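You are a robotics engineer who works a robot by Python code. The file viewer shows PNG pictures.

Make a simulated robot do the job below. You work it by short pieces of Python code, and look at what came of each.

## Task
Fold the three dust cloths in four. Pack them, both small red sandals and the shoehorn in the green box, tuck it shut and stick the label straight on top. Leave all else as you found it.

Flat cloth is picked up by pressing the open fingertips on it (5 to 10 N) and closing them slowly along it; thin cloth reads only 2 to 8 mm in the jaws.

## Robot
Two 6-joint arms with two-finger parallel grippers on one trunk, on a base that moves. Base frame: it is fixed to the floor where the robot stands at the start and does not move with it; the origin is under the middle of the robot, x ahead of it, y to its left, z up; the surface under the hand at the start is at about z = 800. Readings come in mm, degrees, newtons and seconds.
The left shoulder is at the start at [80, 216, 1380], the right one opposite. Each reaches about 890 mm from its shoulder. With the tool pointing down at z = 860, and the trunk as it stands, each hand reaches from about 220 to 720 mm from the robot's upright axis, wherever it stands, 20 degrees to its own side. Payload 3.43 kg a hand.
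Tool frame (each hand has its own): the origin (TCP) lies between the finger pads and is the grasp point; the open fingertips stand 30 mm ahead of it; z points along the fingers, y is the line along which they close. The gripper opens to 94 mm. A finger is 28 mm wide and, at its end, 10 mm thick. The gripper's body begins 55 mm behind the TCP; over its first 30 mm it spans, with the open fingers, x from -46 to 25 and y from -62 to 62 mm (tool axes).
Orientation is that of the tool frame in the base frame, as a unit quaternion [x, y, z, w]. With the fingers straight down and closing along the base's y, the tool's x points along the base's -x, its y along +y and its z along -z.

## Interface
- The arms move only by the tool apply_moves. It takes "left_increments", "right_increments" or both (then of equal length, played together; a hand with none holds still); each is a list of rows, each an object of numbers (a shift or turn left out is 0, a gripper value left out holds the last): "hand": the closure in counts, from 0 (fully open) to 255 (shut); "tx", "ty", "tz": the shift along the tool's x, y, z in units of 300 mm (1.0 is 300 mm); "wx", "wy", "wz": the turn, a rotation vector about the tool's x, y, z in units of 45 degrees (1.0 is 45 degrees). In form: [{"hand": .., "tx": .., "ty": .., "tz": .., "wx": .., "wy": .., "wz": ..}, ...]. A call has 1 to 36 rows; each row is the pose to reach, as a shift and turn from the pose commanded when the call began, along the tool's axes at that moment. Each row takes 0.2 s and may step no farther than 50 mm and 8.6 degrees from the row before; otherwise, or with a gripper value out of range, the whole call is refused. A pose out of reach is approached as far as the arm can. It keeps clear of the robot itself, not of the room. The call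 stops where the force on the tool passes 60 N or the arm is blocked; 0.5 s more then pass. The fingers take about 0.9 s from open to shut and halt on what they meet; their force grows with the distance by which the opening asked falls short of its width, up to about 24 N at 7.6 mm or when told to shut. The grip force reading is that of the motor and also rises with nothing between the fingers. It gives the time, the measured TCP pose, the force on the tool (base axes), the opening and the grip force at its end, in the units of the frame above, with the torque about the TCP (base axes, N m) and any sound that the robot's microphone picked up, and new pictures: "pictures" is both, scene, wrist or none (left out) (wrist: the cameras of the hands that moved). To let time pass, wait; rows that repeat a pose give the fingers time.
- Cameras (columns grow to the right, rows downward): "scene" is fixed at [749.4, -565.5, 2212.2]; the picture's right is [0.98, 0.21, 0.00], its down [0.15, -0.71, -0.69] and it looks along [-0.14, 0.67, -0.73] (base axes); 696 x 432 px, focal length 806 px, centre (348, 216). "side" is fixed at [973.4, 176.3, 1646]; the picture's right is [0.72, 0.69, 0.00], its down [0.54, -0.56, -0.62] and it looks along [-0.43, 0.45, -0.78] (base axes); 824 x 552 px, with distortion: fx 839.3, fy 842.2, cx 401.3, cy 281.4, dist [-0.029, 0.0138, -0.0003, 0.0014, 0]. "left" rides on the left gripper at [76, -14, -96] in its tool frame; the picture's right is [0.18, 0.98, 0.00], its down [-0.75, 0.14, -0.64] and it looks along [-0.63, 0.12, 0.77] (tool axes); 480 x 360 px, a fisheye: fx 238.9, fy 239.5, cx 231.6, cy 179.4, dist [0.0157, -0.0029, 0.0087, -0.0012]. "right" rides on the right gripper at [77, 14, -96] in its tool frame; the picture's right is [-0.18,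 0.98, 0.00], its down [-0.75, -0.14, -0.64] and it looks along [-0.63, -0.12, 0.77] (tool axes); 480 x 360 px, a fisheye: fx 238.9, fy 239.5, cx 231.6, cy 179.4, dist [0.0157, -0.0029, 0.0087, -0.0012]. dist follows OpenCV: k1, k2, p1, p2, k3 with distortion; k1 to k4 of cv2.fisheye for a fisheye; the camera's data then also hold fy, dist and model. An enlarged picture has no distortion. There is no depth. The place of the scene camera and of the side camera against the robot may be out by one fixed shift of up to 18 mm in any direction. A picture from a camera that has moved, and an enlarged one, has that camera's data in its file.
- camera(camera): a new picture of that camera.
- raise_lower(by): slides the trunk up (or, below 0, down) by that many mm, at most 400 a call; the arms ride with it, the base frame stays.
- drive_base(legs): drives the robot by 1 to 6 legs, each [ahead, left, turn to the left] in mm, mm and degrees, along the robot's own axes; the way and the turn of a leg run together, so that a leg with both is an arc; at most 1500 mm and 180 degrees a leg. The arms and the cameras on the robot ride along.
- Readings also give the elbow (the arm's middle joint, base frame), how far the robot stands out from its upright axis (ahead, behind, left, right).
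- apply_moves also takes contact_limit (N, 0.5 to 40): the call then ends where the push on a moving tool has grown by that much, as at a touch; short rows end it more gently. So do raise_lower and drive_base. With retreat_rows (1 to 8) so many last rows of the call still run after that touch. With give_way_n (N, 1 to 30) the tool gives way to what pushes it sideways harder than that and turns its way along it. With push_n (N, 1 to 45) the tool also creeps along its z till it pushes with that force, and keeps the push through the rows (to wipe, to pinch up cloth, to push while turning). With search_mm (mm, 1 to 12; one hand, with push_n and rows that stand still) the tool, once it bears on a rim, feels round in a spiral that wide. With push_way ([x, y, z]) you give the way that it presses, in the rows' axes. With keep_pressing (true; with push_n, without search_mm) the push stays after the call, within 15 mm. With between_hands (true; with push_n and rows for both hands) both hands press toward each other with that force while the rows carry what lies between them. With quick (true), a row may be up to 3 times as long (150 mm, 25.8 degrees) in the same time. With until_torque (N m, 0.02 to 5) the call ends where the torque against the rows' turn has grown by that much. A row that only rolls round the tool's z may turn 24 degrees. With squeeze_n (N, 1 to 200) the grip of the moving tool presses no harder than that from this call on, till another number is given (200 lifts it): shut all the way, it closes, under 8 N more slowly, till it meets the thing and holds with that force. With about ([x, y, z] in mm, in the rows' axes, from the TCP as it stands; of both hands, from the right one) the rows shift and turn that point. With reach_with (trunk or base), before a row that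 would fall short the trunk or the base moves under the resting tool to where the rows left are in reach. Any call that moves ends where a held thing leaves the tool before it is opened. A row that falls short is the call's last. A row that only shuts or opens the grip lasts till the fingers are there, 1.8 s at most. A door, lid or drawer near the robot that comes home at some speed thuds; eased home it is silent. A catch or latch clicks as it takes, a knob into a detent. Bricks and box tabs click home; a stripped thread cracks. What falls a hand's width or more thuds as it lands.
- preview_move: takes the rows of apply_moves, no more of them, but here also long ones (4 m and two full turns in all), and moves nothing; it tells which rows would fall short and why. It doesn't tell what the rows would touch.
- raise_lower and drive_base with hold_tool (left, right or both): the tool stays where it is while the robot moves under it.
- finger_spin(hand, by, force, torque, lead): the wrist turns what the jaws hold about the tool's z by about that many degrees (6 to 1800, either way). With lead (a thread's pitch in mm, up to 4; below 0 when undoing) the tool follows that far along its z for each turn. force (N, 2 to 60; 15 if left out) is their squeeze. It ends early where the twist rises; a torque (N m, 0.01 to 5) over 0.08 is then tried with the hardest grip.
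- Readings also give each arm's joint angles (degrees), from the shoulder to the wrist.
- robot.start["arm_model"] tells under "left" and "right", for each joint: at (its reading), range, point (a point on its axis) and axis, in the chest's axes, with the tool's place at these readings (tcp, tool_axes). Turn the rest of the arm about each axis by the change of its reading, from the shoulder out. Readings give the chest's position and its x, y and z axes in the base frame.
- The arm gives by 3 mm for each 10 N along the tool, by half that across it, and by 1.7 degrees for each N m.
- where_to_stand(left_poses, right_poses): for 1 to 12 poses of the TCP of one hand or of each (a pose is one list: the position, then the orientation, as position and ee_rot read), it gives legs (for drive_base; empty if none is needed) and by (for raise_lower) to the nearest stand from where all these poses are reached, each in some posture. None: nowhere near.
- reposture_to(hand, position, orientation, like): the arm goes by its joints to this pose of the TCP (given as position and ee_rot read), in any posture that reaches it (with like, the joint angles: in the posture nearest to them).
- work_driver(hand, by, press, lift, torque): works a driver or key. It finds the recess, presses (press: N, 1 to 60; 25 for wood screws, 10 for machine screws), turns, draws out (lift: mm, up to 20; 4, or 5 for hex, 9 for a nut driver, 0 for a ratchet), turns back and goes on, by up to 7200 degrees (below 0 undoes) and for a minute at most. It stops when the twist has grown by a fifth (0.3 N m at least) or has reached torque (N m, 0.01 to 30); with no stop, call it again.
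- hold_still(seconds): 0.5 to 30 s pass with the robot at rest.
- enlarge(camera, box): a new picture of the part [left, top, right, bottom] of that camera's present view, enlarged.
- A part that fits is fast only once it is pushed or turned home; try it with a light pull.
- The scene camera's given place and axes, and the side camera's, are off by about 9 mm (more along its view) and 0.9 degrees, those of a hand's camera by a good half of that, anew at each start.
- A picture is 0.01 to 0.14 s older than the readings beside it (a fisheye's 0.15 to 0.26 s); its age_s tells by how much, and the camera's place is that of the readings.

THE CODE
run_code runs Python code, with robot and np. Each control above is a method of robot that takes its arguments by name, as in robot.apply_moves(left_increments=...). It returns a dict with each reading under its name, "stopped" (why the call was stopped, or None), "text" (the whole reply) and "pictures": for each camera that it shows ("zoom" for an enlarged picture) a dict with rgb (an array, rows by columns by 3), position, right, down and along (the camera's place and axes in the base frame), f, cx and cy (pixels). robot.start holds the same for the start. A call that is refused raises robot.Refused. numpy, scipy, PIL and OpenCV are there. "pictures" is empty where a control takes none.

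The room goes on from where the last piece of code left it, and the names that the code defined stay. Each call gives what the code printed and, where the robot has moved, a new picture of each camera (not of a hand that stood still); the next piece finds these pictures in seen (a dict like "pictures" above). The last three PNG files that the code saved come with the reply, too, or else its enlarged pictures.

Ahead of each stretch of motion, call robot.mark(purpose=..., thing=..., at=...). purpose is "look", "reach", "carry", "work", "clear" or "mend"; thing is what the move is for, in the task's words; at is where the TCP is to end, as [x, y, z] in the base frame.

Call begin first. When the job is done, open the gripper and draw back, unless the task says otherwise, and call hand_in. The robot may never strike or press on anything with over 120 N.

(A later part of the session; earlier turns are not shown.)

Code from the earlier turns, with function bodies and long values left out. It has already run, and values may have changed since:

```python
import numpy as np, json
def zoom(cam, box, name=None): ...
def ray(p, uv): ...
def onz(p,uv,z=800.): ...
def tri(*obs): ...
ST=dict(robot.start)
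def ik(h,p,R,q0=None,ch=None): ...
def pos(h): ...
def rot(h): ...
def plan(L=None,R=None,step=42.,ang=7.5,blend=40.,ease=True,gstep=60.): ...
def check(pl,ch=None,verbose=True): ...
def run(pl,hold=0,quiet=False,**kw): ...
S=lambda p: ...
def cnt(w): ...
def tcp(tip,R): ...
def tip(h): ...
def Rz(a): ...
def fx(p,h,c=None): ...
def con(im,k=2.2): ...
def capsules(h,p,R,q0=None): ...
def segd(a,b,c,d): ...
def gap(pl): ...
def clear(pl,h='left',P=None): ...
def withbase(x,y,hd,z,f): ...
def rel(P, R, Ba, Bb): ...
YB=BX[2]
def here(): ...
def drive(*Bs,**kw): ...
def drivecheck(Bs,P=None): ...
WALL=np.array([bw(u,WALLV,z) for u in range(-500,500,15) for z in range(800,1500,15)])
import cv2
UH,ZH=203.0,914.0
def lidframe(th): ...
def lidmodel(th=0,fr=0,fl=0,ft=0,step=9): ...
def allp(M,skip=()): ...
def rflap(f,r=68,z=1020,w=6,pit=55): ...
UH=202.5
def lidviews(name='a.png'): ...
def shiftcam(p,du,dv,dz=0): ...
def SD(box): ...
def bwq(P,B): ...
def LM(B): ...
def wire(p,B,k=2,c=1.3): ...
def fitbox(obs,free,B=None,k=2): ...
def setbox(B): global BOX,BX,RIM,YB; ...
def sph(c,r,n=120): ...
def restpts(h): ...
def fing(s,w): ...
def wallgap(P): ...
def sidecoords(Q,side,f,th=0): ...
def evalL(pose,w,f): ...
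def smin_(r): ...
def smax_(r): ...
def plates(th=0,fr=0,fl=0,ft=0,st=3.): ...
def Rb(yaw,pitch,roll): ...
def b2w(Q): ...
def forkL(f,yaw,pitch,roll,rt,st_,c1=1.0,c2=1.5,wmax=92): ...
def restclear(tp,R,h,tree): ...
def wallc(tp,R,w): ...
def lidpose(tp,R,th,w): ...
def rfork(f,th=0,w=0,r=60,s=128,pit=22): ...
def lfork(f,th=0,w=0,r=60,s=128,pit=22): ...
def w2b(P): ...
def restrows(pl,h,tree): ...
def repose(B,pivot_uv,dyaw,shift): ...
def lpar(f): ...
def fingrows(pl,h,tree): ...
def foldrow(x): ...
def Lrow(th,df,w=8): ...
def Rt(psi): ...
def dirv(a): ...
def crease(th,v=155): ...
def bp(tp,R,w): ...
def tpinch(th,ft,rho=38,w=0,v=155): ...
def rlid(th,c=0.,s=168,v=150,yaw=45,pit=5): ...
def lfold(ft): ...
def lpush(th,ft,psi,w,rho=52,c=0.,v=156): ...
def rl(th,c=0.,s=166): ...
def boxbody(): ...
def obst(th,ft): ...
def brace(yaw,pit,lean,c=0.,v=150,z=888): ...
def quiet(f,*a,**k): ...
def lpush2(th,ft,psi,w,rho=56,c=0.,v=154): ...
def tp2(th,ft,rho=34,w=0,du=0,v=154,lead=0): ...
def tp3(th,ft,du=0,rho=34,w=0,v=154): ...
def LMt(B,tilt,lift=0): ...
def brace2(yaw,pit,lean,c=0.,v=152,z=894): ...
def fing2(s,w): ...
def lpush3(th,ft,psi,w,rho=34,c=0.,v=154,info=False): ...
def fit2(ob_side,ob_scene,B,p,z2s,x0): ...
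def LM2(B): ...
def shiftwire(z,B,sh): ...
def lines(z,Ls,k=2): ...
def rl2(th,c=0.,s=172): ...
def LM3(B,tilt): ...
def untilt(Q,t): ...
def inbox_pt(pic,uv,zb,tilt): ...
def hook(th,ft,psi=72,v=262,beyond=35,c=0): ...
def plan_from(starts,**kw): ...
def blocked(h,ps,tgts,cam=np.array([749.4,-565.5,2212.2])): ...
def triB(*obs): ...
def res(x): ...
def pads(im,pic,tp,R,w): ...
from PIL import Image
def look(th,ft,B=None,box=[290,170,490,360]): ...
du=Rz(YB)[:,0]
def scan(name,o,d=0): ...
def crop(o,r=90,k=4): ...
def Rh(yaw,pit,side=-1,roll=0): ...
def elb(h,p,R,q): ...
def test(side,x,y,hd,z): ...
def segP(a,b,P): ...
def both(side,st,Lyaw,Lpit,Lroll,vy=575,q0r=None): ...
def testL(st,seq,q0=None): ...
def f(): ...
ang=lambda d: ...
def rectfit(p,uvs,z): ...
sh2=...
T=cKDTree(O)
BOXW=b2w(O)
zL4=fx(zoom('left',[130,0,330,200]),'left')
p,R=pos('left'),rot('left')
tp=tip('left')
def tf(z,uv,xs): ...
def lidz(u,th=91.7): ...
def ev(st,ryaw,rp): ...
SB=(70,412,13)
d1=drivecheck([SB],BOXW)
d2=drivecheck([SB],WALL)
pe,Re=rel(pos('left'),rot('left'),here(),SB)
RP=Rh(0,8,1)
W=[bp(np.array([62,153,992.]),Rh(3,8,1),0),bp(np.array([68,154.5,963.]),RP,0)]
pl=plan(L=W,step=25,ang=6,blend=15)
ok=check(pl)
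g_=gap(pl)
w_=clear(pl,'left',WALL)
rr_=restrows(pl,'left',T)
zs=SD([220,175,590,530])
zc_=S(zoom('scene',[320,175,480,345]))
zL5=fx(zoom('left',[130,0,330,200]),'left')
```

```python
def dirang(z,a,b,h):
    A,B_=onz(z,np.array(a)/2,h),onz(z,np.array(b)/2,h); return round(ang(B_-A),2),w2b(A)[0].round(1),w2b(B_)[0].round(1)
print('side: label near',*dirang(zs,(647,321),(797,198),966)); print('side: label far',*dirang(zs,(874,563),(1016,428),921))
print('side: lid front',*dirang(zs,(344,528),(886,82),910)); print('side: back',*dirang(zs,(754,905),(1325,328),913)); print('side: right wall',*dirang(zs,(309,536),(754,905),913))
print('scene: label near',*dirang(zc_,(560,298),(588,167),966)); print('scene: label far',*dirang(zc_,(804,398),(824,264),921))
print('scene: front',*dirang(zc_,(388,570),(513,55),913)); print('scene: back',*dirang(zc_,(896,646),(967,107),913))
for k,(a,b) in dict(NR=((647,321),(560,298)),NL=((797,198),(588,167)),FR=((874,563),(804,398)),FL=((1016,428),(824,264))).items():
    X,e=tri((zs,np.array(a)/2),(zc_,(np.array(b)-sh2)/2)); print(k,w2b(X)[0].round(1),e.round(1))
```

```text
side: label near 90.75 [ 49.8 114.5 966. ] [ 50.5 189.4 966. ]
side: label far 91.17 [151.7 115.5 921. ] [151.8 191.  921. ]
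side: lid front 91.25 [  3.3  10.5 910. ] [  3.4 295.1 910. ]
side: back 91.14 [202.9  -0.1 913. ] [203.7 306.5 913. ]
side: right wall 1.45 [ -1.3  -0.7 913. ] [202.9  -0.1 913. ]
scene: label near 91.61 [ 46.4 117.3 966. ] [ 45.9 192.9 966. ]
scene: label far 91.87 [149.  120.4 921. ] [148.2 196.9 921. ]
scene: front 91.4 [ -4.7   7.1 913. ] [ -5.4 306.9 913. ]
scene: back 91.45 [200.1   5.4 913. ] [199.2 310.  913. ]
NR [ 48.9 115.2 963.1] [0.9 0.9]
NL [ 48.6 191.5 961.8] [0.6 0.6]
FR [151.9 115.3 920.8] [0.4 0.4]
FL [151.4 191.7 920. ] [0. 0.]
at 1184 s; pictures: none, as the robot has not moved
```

```python
Rp=Rb(75,0,0)
L=[bp(np.array([74,155,958.]),RP,0),bp(np.array([68.9,155,944.]),RP,0),bp(np.array([66.2,155,932.]),RP,0)]
Rr=[bp(np.array([118,-10,990.]),Rb(45,18,0),0),bp(np.array([140,100,975.]),Rb(66,5,0),0),bp(np.array([141,154,945.]),Rp,0)]
pl=plan(L=L,R=Rr,step=30,ang=6,blend=5); ok=check(pl); g_=gap(pl); w_=clear(pl,'left',WALL)
print([w2b(p+30*R[:,2])[0].round(1).tolist() for p,R,g in pl['left']])
rr_=restrows(pl,'left',T); print(rr_,fingrows(pl,'left',T)); assert ok and g_>30 and w_>40 and rr_.min()>12
robot.mark(purpose='carry',thing='label',at=[float(x) for x in L[-1][0]])
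r=run(pl); print(w2b(tip('left')),w2b(tip('right')))
def lookL():
    zs=SD([220,175,590,530]); Image.fromarray(cv2.resize(con(zs['rgb'],1.1),None,fx=2,fy=2,interpolation=cv2.INTER_CUBIC)).save('b.png')
    zr=fx(zoom('right',[120,0,440,240]),'right'); Image.fromarray(cv2.resize(zr['rgb'],None,fx=2,fy=2,interpolation=cv2.INTER_CUBIC)).save('c.png')
    zl=fx(zoom('left',[130,0,330,200]),'left'); Image.fromarray(cv2.resize(zl['rgb'],None,fx=2,fy=2,interpolation=cv2.INTER_CUBIC)).save('a.png')
    return zs,zr,zl
zs,zr,zl=lookL()
```

```text
left 11 rows; worst ik err 0.0 
   qmin [-28.62 -13.94   0.    95.82 -87.27 -17.78 -17.81] qmax [-28.18 -13.13   0.   101.81 -70.54 -17.04  -0.4 ] 
   qend [-28.62 -13.34   0.    95.82 -87.27 -17.05  -0.4 ]
right 11 rows; worst ik err 0.0 
   qmin [ -24.62    5.66    0.     60.05   -0.01 -109.29  -38.95] qmax [   0.49   41.05    0.    120.26    8.39 -101.1   -15.64] 
   qend [ -24.62   41.05    0.     60.05   -0.01 -101.1   -38.95]
least gap between arms 50 (parts 7,7) at row 10
left arm to obstacle: 102 (part 0, row 0)
[[68.9, 155.9, 962.5], [70.6, 155.6, 961.0], [72.1, 155.3, 959.3], [72.8, 155.1, 957.3], [72.7, 155.0, 954.5], [71.6, 155.0, 951.3], [70.4, 155.0, 948.1], [69.3, 155.0, 944.8], [68.0, 155.0, 940.0], [66.8, 155.0, 934.7], [66.2, 155.0, 932.0]]
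[23. 21. 19. 18. 18. 19. 19. 20. 21. 21. 21.] [32. 31. 29. 27. 24. 21. 18. 15. 10.  4.  2.]
t=1186.5 stopped=None
  left [557.8, 575.6, 936.1] F [-0.2, 0.1, 1.5] open 0.3 grip 24.1
  right [663.6, 576.6, 975.2] F [-0.3, -3.5, 0.5] open 0.0 grip 19.3
[[ 65.16 154.99 932.  ]] [[141.16 153.62 945.2 ]]
at 1187 s; pictures: scene, right, left, side, b.png, c.png, a.png
```

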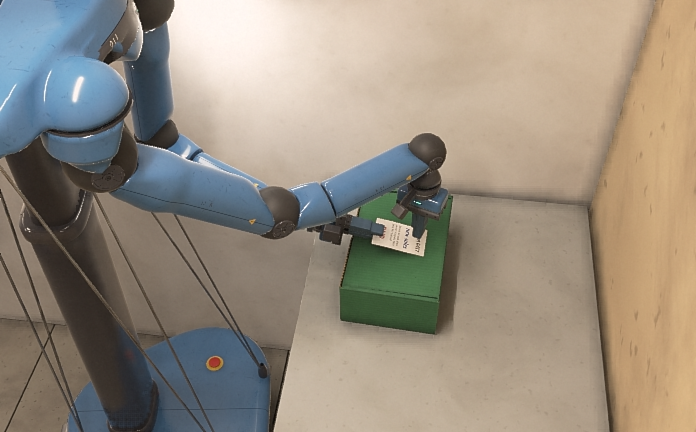

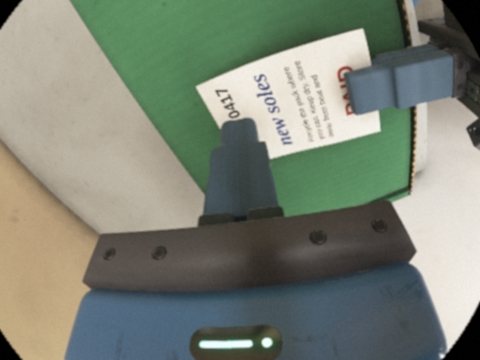

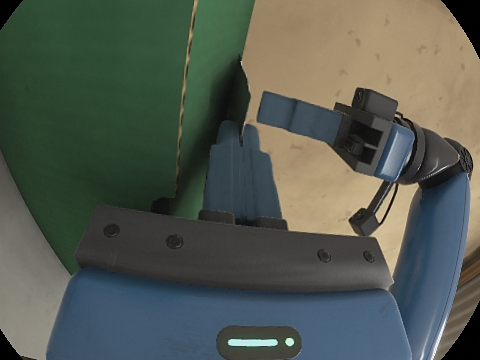

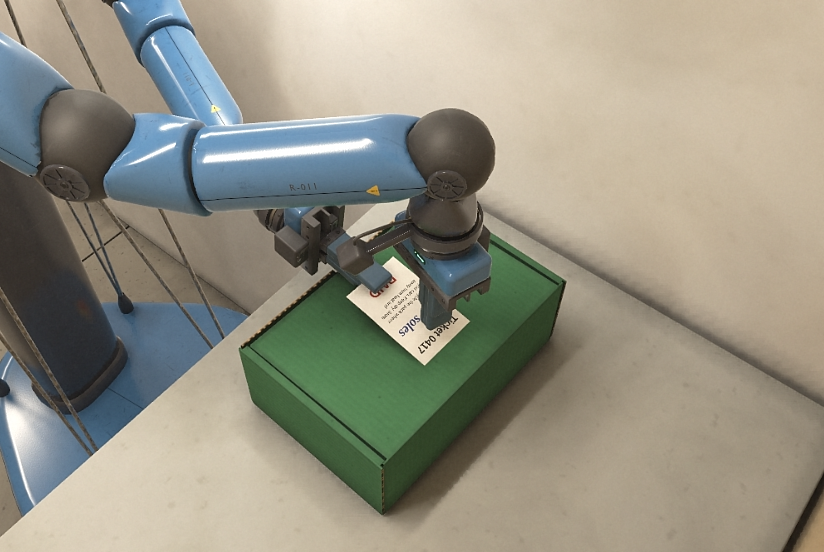

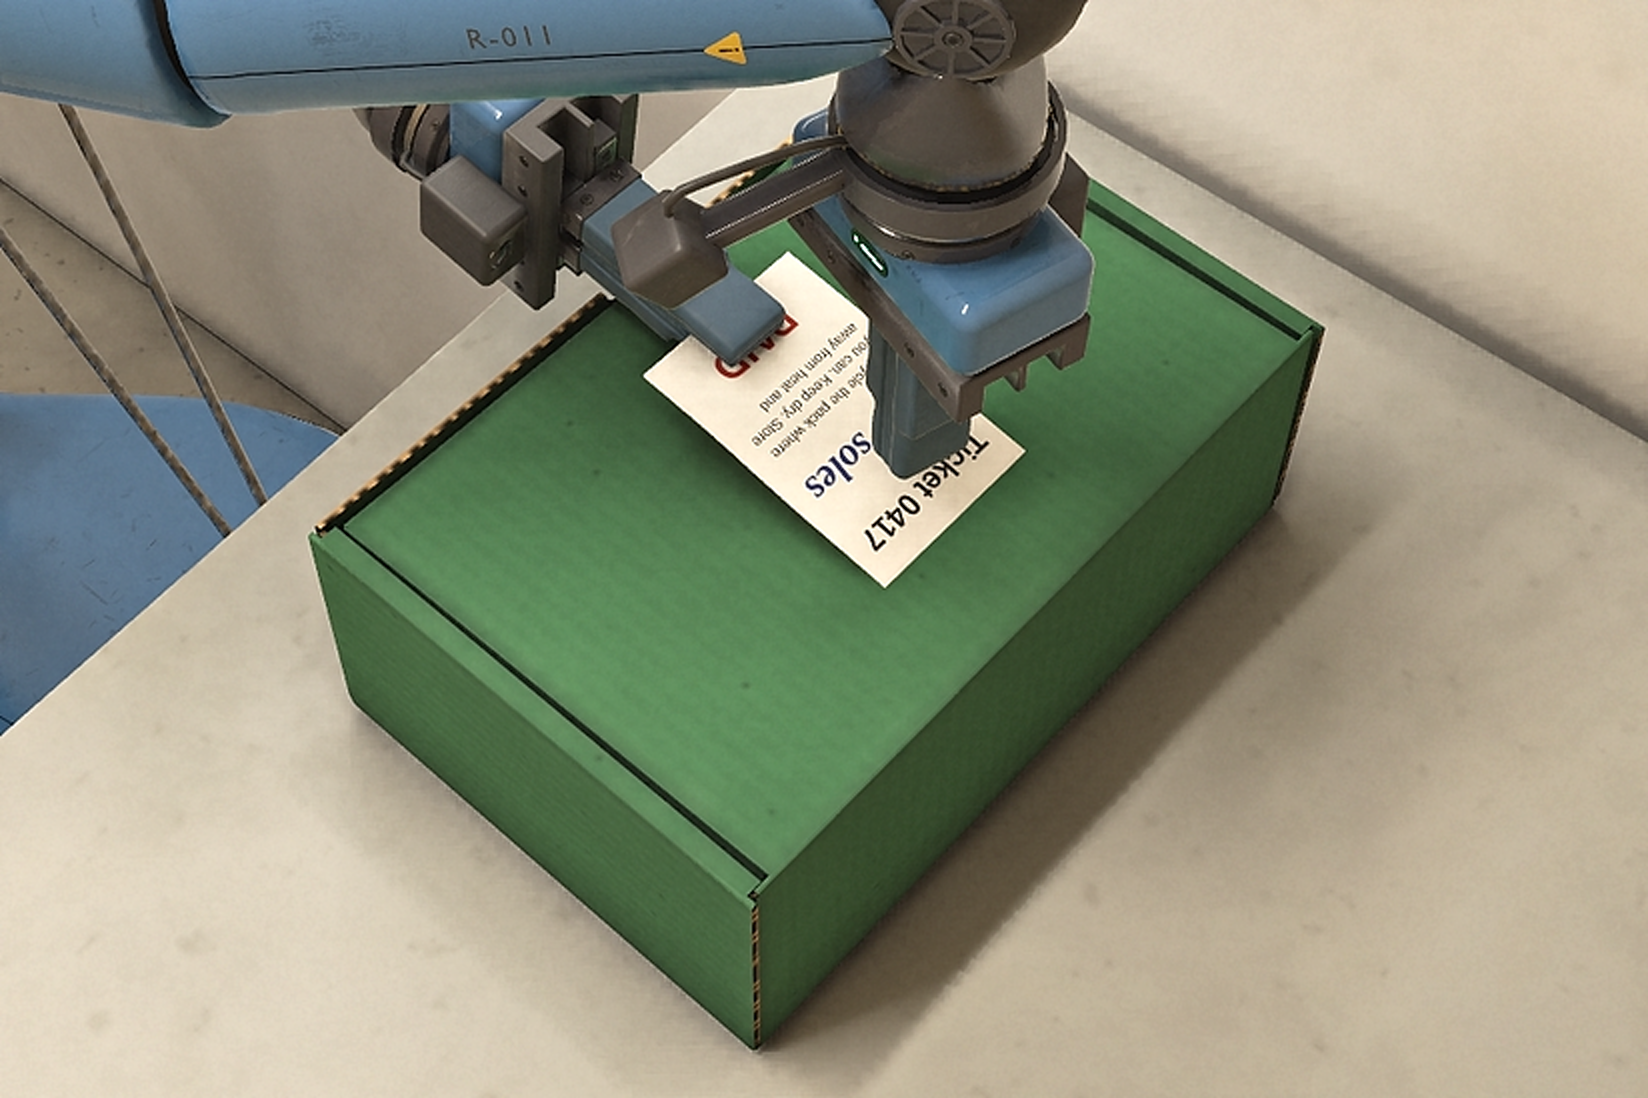

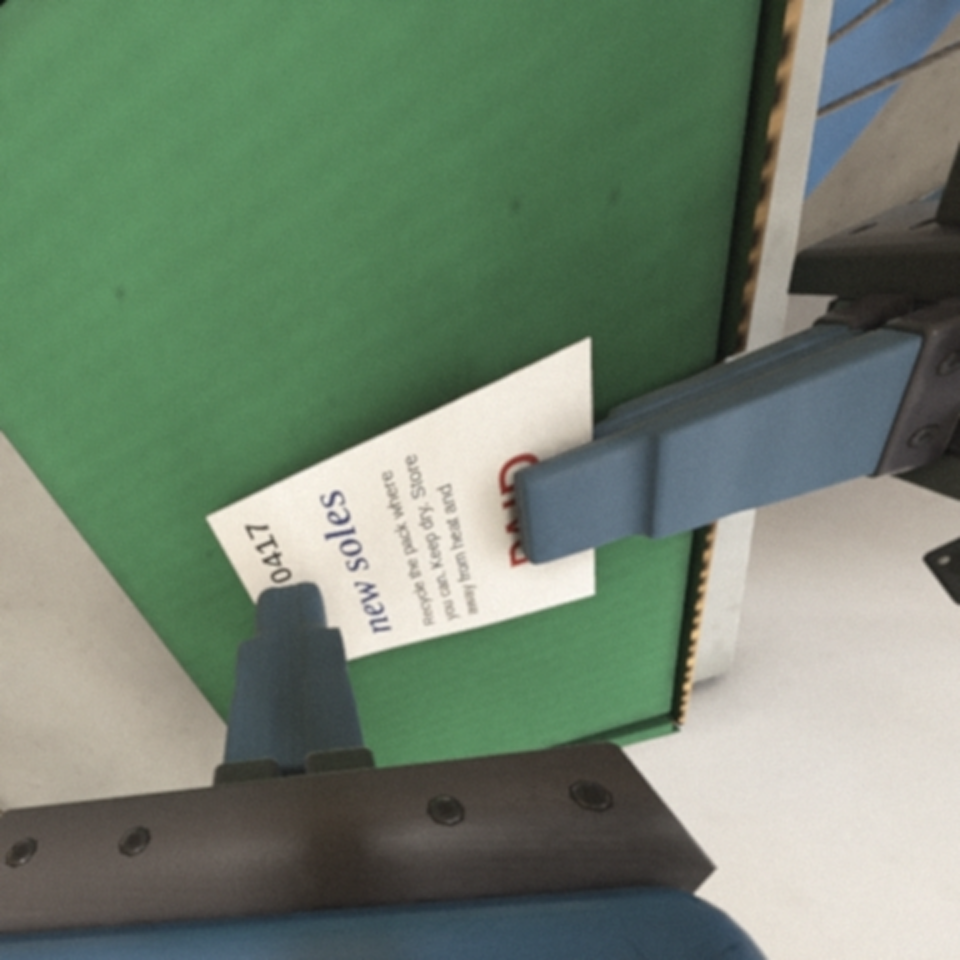

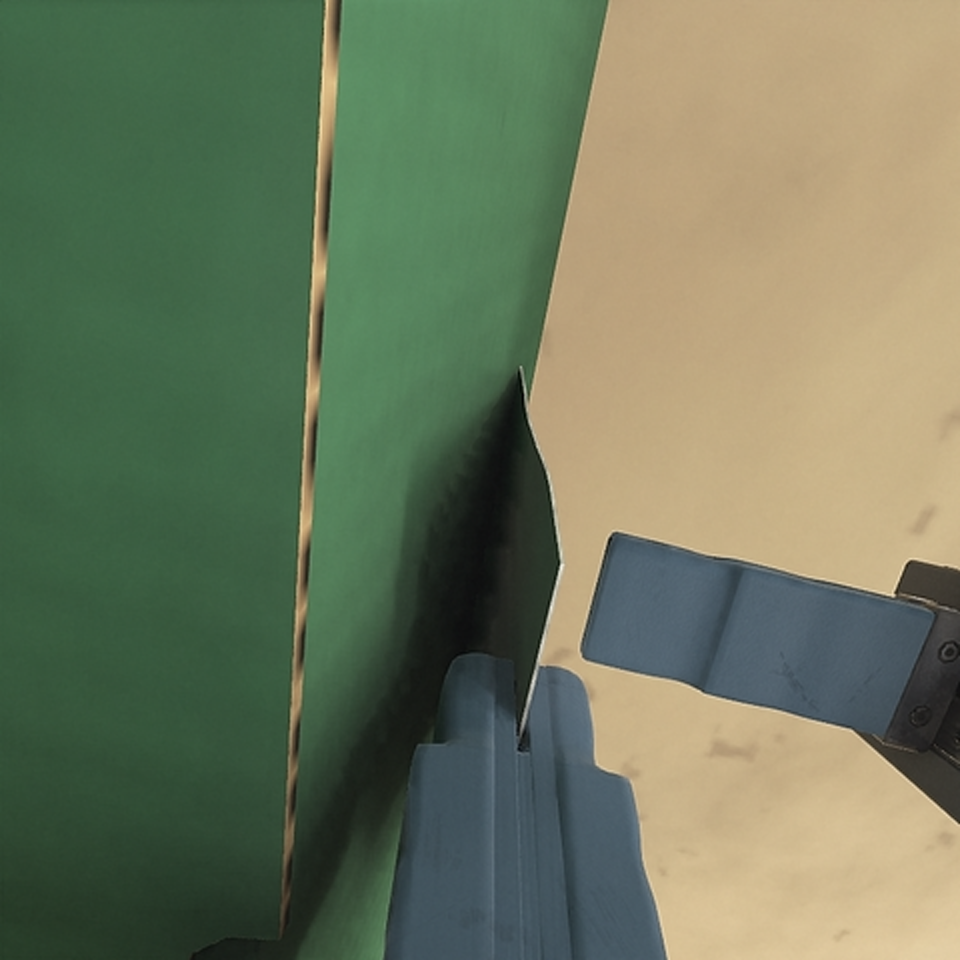

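```python
print('far edge',*dirang(zs,(885,587),(1025,451),914.5))
W=[bp(np.array([141,154,921.]),Rp,0)]
pl=plan(R=W,step=14,ease=False)
pl['right']+=[bp(np.array([141,154,z_]),Rp,0) for z_ in (917.5,915,913,911.5,910.5)]
robot.mark(purpose='work',thing='label',at=[float(x) for x in pl['right'][-1][0]])
r=run(pl,hold=2,contact_limit=9); print(w2b(tip('right')),r['text'][-200:])
zs,zr,zl=lookL()
```

```text
far edge 91.49 [158.  114.1 914.5] [157.8 189.4 914.5]
t=1189.2 stopped=stopped in row 8 (right hand): the force on the tool changed by as much as was asked; the commanded pose now lies on the row's line, as far along as the tool got
  left [559.8, 576.1, 935.5] F [1.9, 0.0, 1.1] open 0.3 grip 23.7
  right [662.9, 577.0, 945.1] F [-0.1, -0.9, 2.0] open 0.0 grip 19.2
[[140.65 154.1  915.1 ]] ]
stops so far: 2, the hardest at 66 N
stopped in row 8 (right hand): the force on the tool changed by as much as was asked; the commanded pose now lies on the row's line, as far along as the tool got
at 1189 s; pictures: scene, right, side, b.png, c.png, a.png
```

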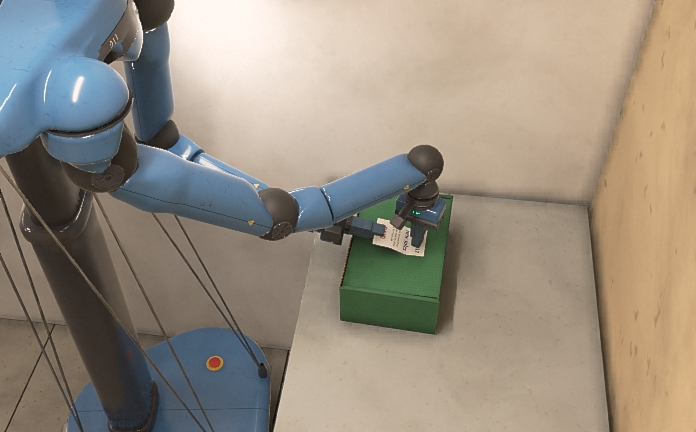

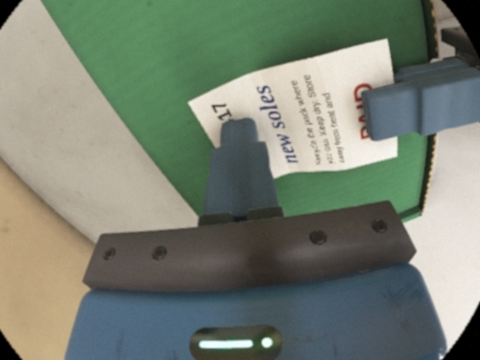

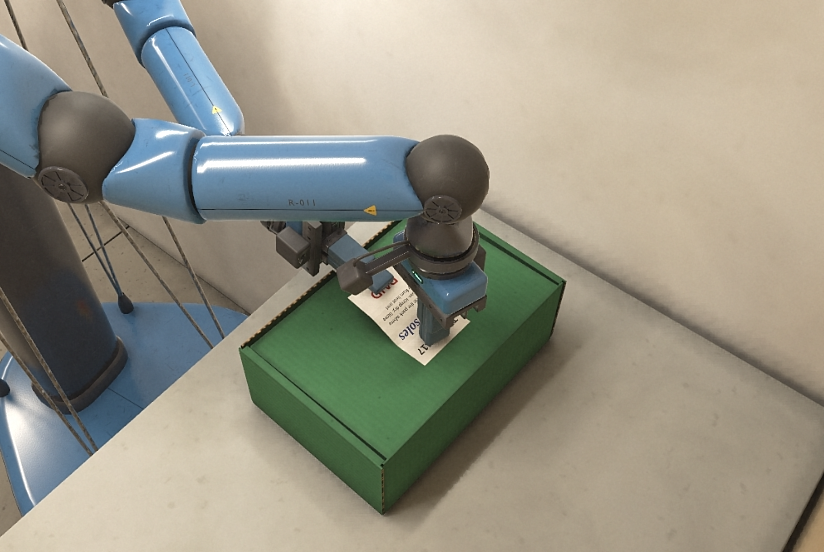

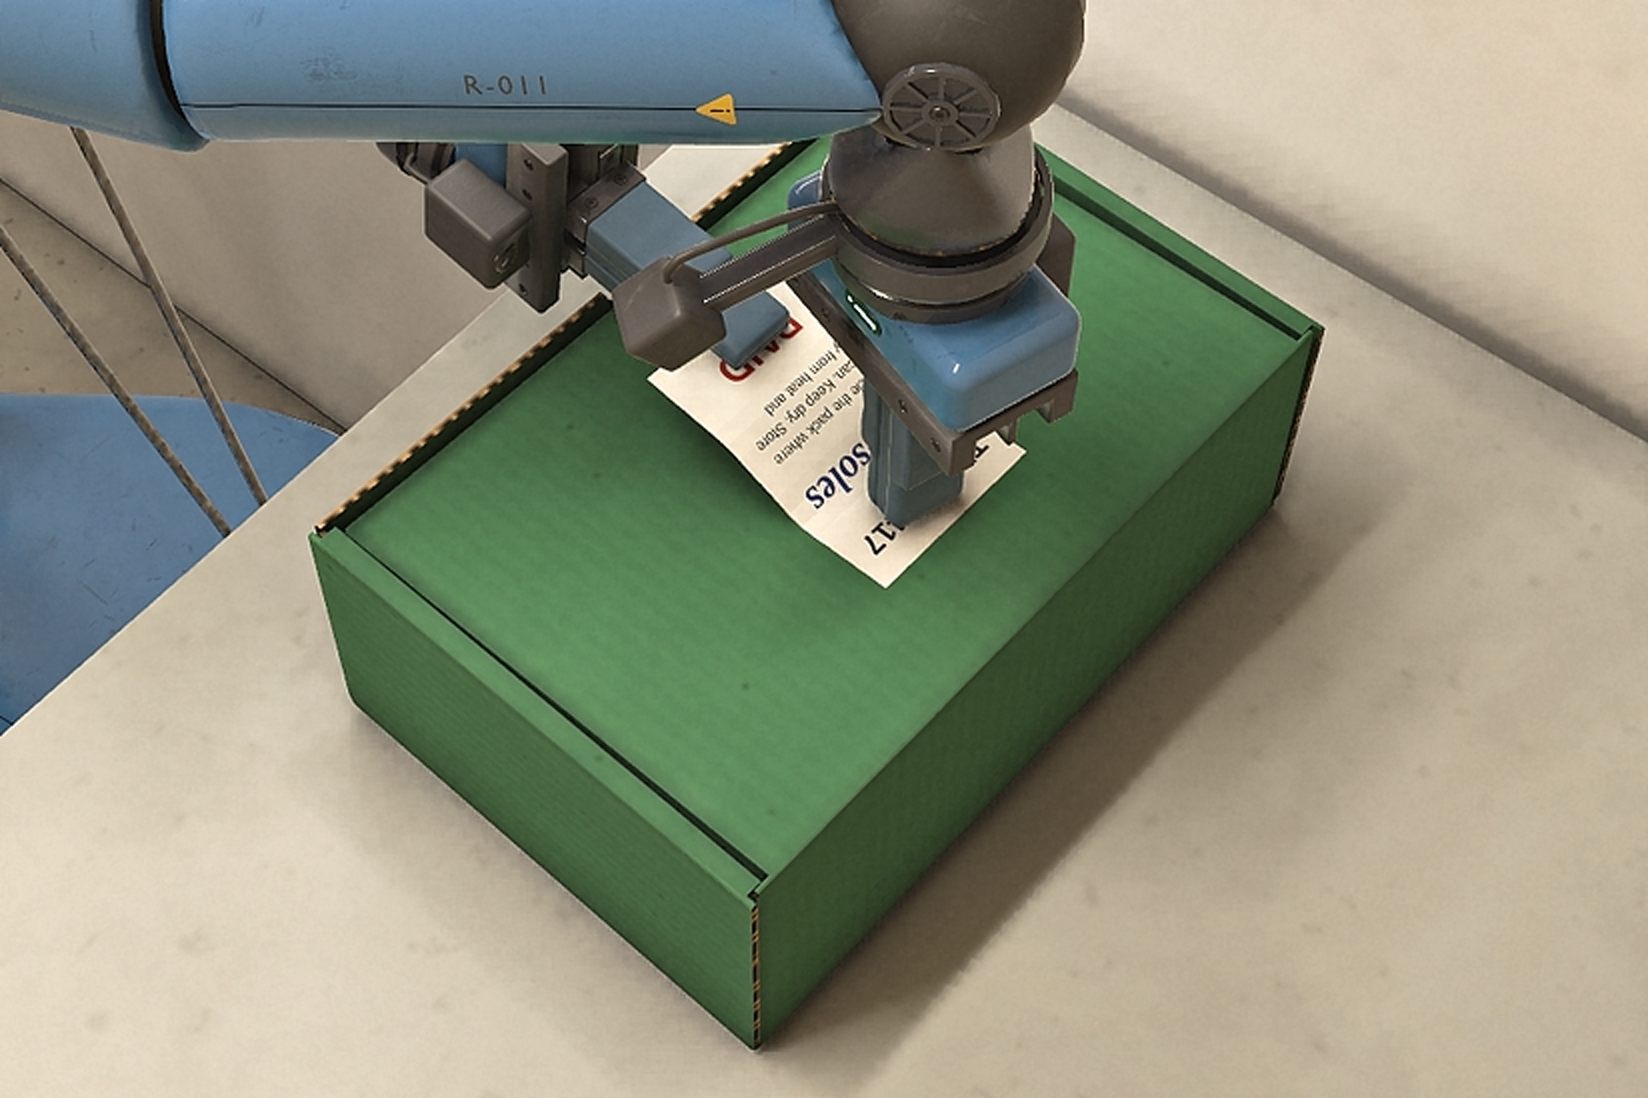

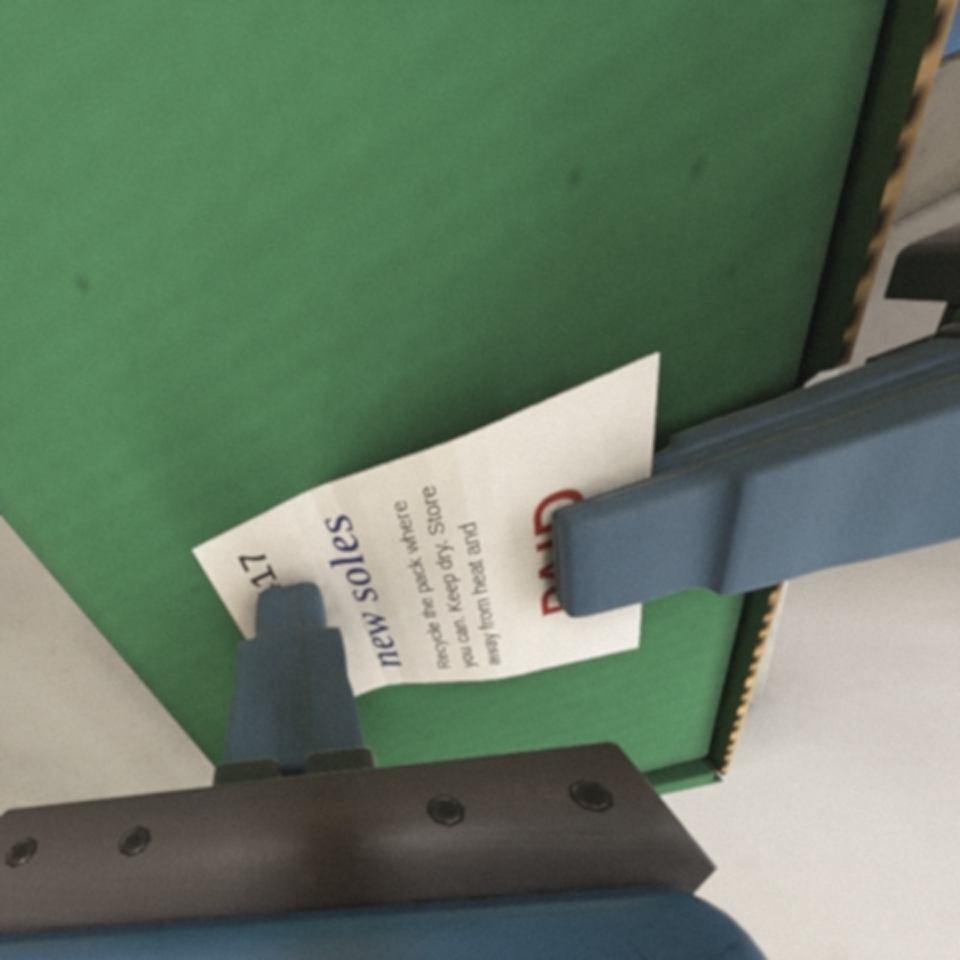

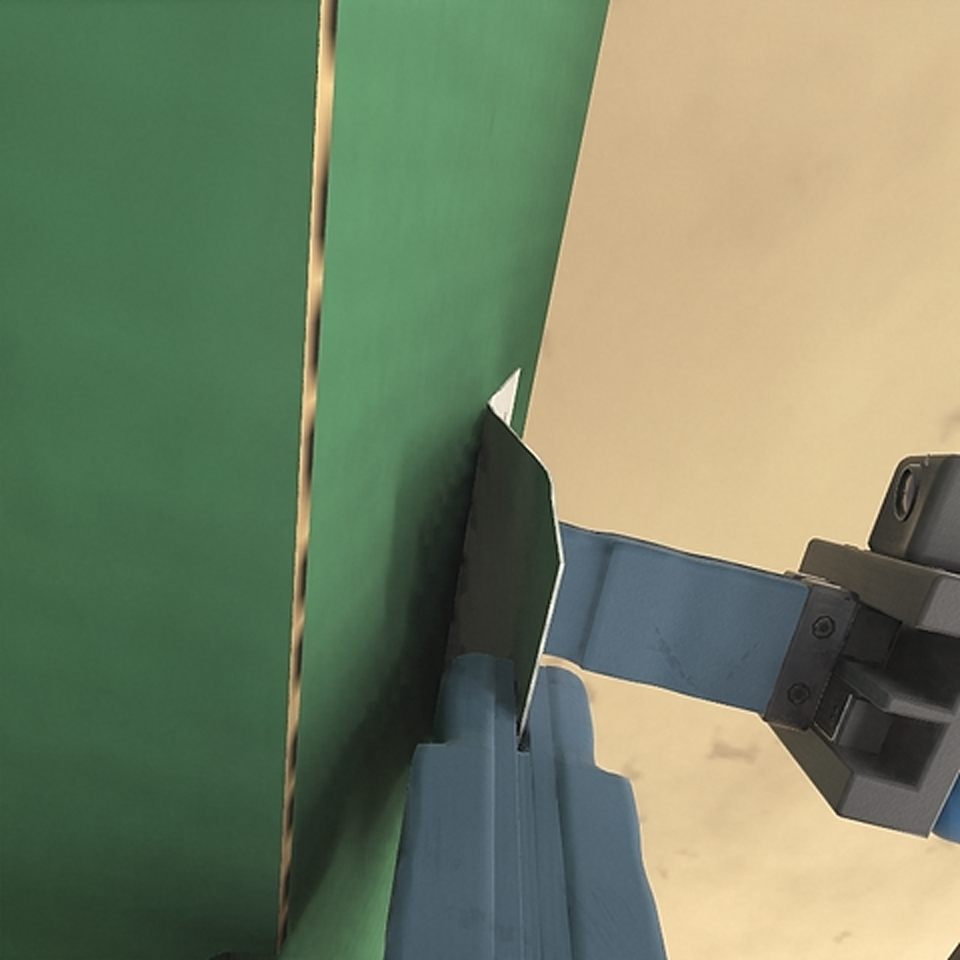

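```python
pL,RL=pos('left'),rot('left'); pR,RR_=pos('right'),rot('right'); az=RL[:,2]
robot.mark(purpose='clear',thing='label',at=[float(x) for x in pL-az*105+[0,0,8]])
r=run({'left':[(pL+du*0.5+[0,0,2],RL,cnt(12))],'right':[(pR+[0,0,-1],RR_,255)]},hold=2)
assert ST['left_opening']>6
pL=pos('left')
W=[(pL-az*30+[0,0,0.5],RL,cnt(12)),(pL-az*75+[0,0,4],RL,cnt(14)),(pL-az*105+[0,0,8],RL,cnt(30))]
pl=plan(L=W,step=18,blend=10); ok=check(pl); w_=clear(pl,'left',WALL); print(fingrows(pl,'left',T)); assert ok and w_>30
r=run(pl)
zs,zr,zl=lookL()
```

```text
t=1189.9 stopped=None
  left [559.3, 576.0, 937.1] F [-0.1, 1.3, 0.8] open 12.3 grip 0.0
  right [663.5, 577.2, 945.0] F [0.5, -1.5, 2.1] open 0.0 grip 18.5
left 7 rows; worst ik err 0.0 
   qmin [-39.14 -28.85   0.    97.05 -88.99 -27.48   0.44] qmax [-29.11 -14.56   0.   110.62 -87.98 -17.56   3.02] 
   qend [-39.14 -28.85   0.   110.62 -88.99 -27.48   3.02]
left arm to obstacle: 47 (part 0, row 6)
[-1.  1.  6. 12. 22. 36. 44.]
t=1191.8 stopped=None
  left [456.0, 573.6, 960.4] F [1.7, 0.5, 1.8] open 29.4 grip 0.1
  right [663.4, 577.2, 945.0] F [1.3, -1.3, 2.8] open 0.0 grip 18.8
at 1192 s; pictures: scene, left, side, b.png, c.png, a.png
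```

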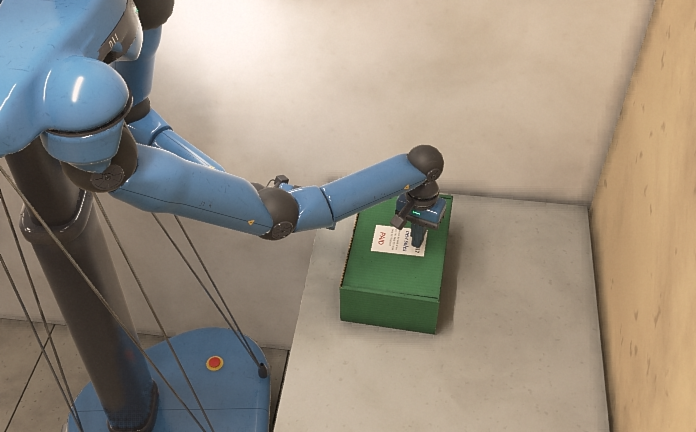

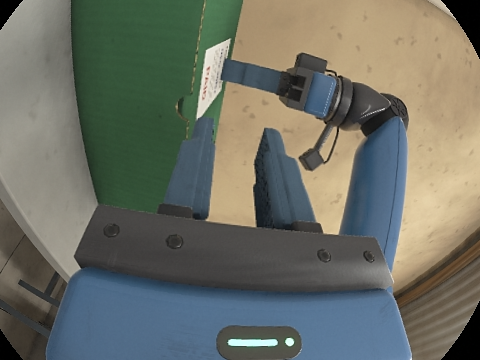

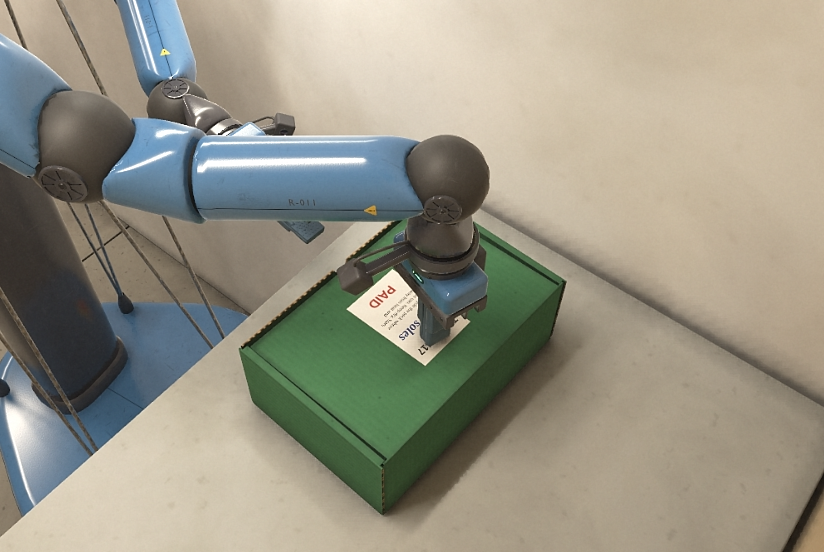

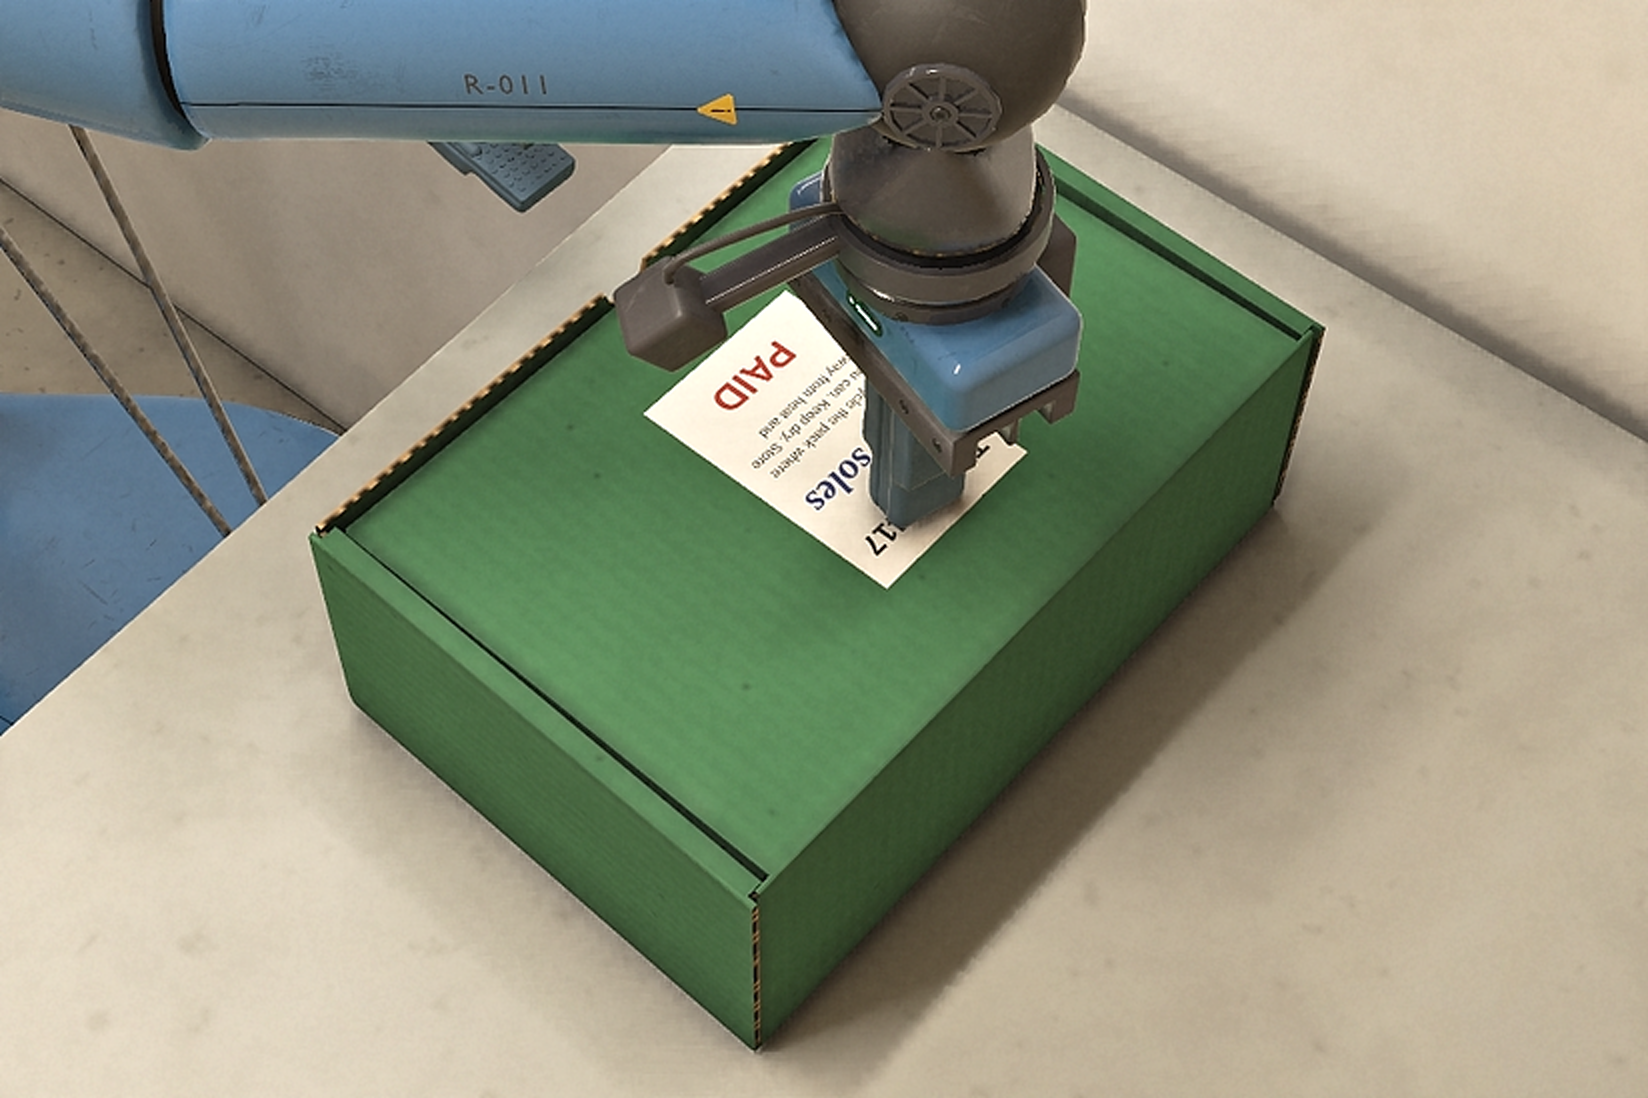

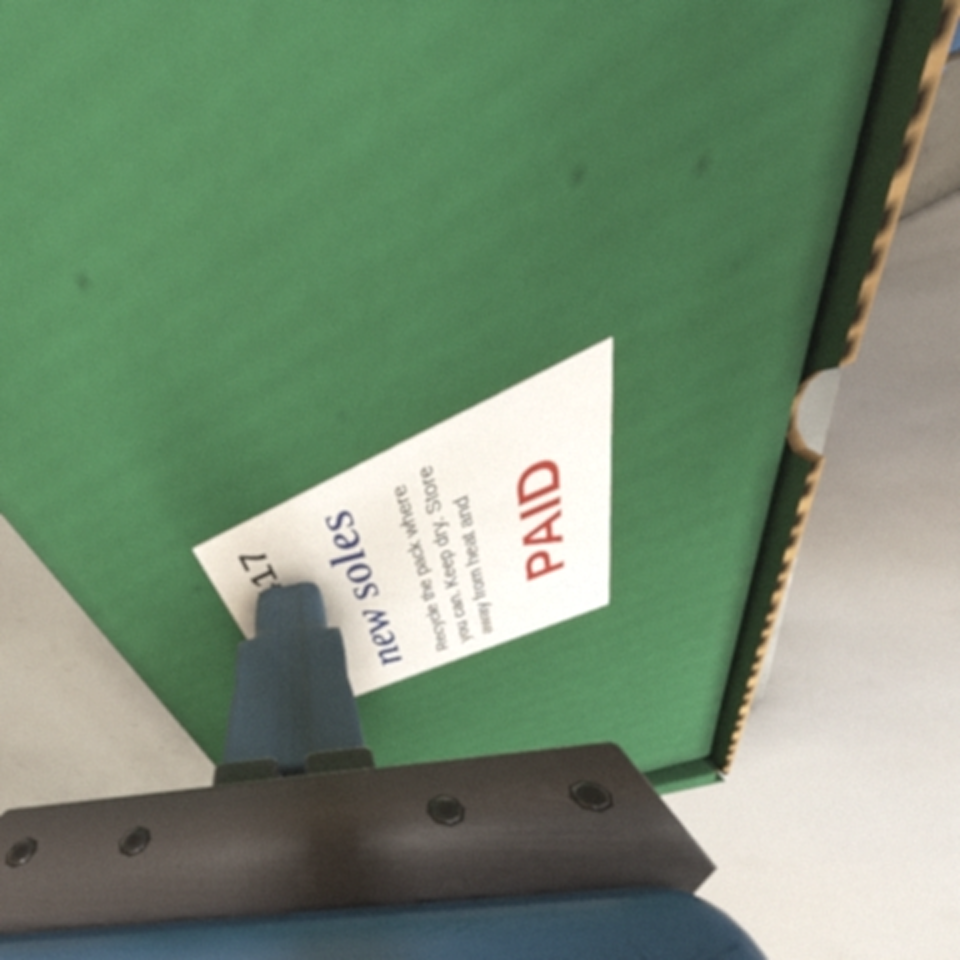

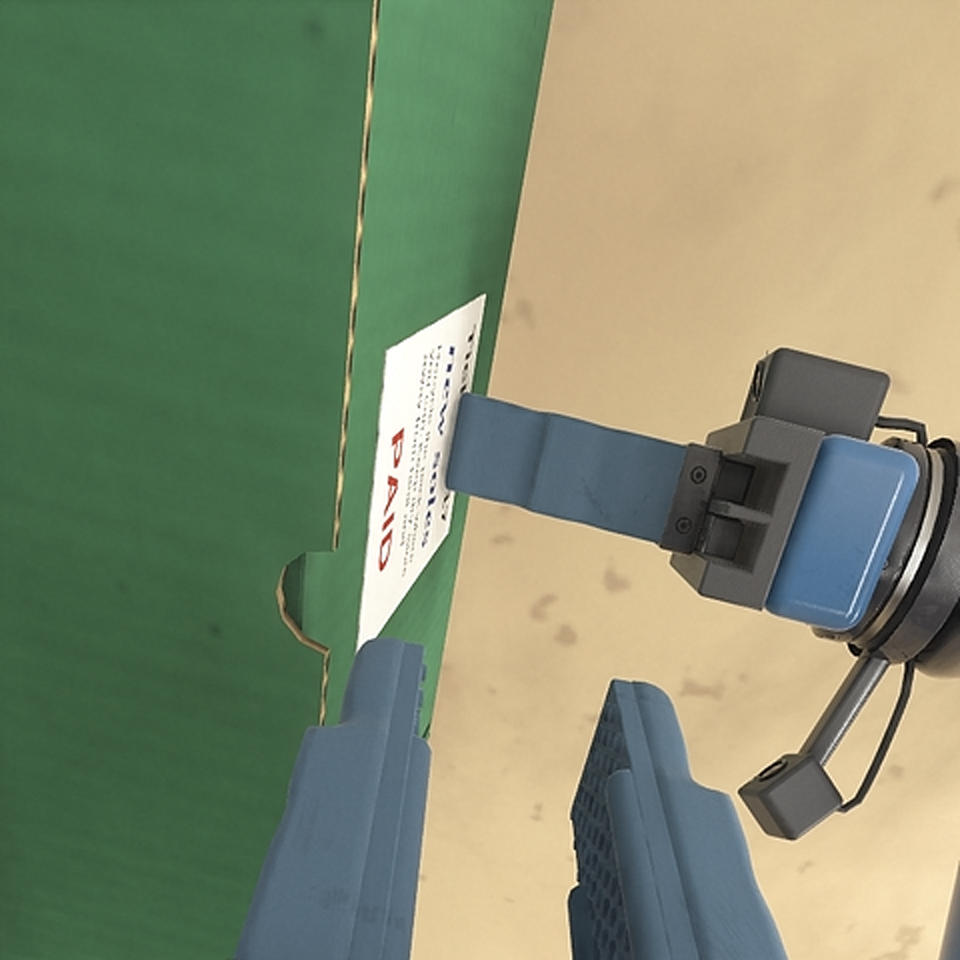

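```python
pR,RR_=pos('right'),rot('right')
ps=[(pR,RR_,255)]*3+[(pR-du*d+[0,0,-d*0.04],RR_,255) for d in (5,14,23,32,41,50,59,68,77,83)]
pl={'right':ps}; assert check(pl); assert gap(pl)>25
robot.mark(purpose='work',thing='label',at=[float(x) for x in ps[-1][0]])
r=run(pl,hold=3,push_n=8); print(w2b(tip('right')),r['text'][-250:])
zs,zr,zl=lookL()
```

```text
right 13 rows; worst ik err 0.0 
   qmin [ -30.02   28.07    0.     55.07   -0.01 -104.46  -39.19] qmax [-24.62  40.8    0.    76.58   0.   -95.67 -33.78] 
   qend [ -30.02   28.07    0.     76.58   -0.01 -104.46  -33.78]
least gap between arms 35 (parts 7,4) at row 12
t=1195.1 stopped=None
  left [455.9, 573.7, 960.2] F [0.6, 1.1, -0.1] open 29.4 grip 0.1
  right [582.5, 575.9, 944.7] F [5.8, -2.0, 8.4] open 0.0 grip 19.0
[[ 60.52 154.92 914.7 ]] 104.0]
robot x, y, heading: [72.6, 418.0, 12.7]
stands out: [580.0, 370.0, 380.0, 370.0]
chest position: [72.6, 415.0, 1404.2]
chest axes: [[0.9755, 0.22, 0.0003], [-0.22, 0.9755, 0.0001], [-0.0002, -0.0002, 1.0]]
stops so far: 2, the hardest at 66 N
at 1195 s; pictures: scene, right, side, b.png, c.png, a.png
```

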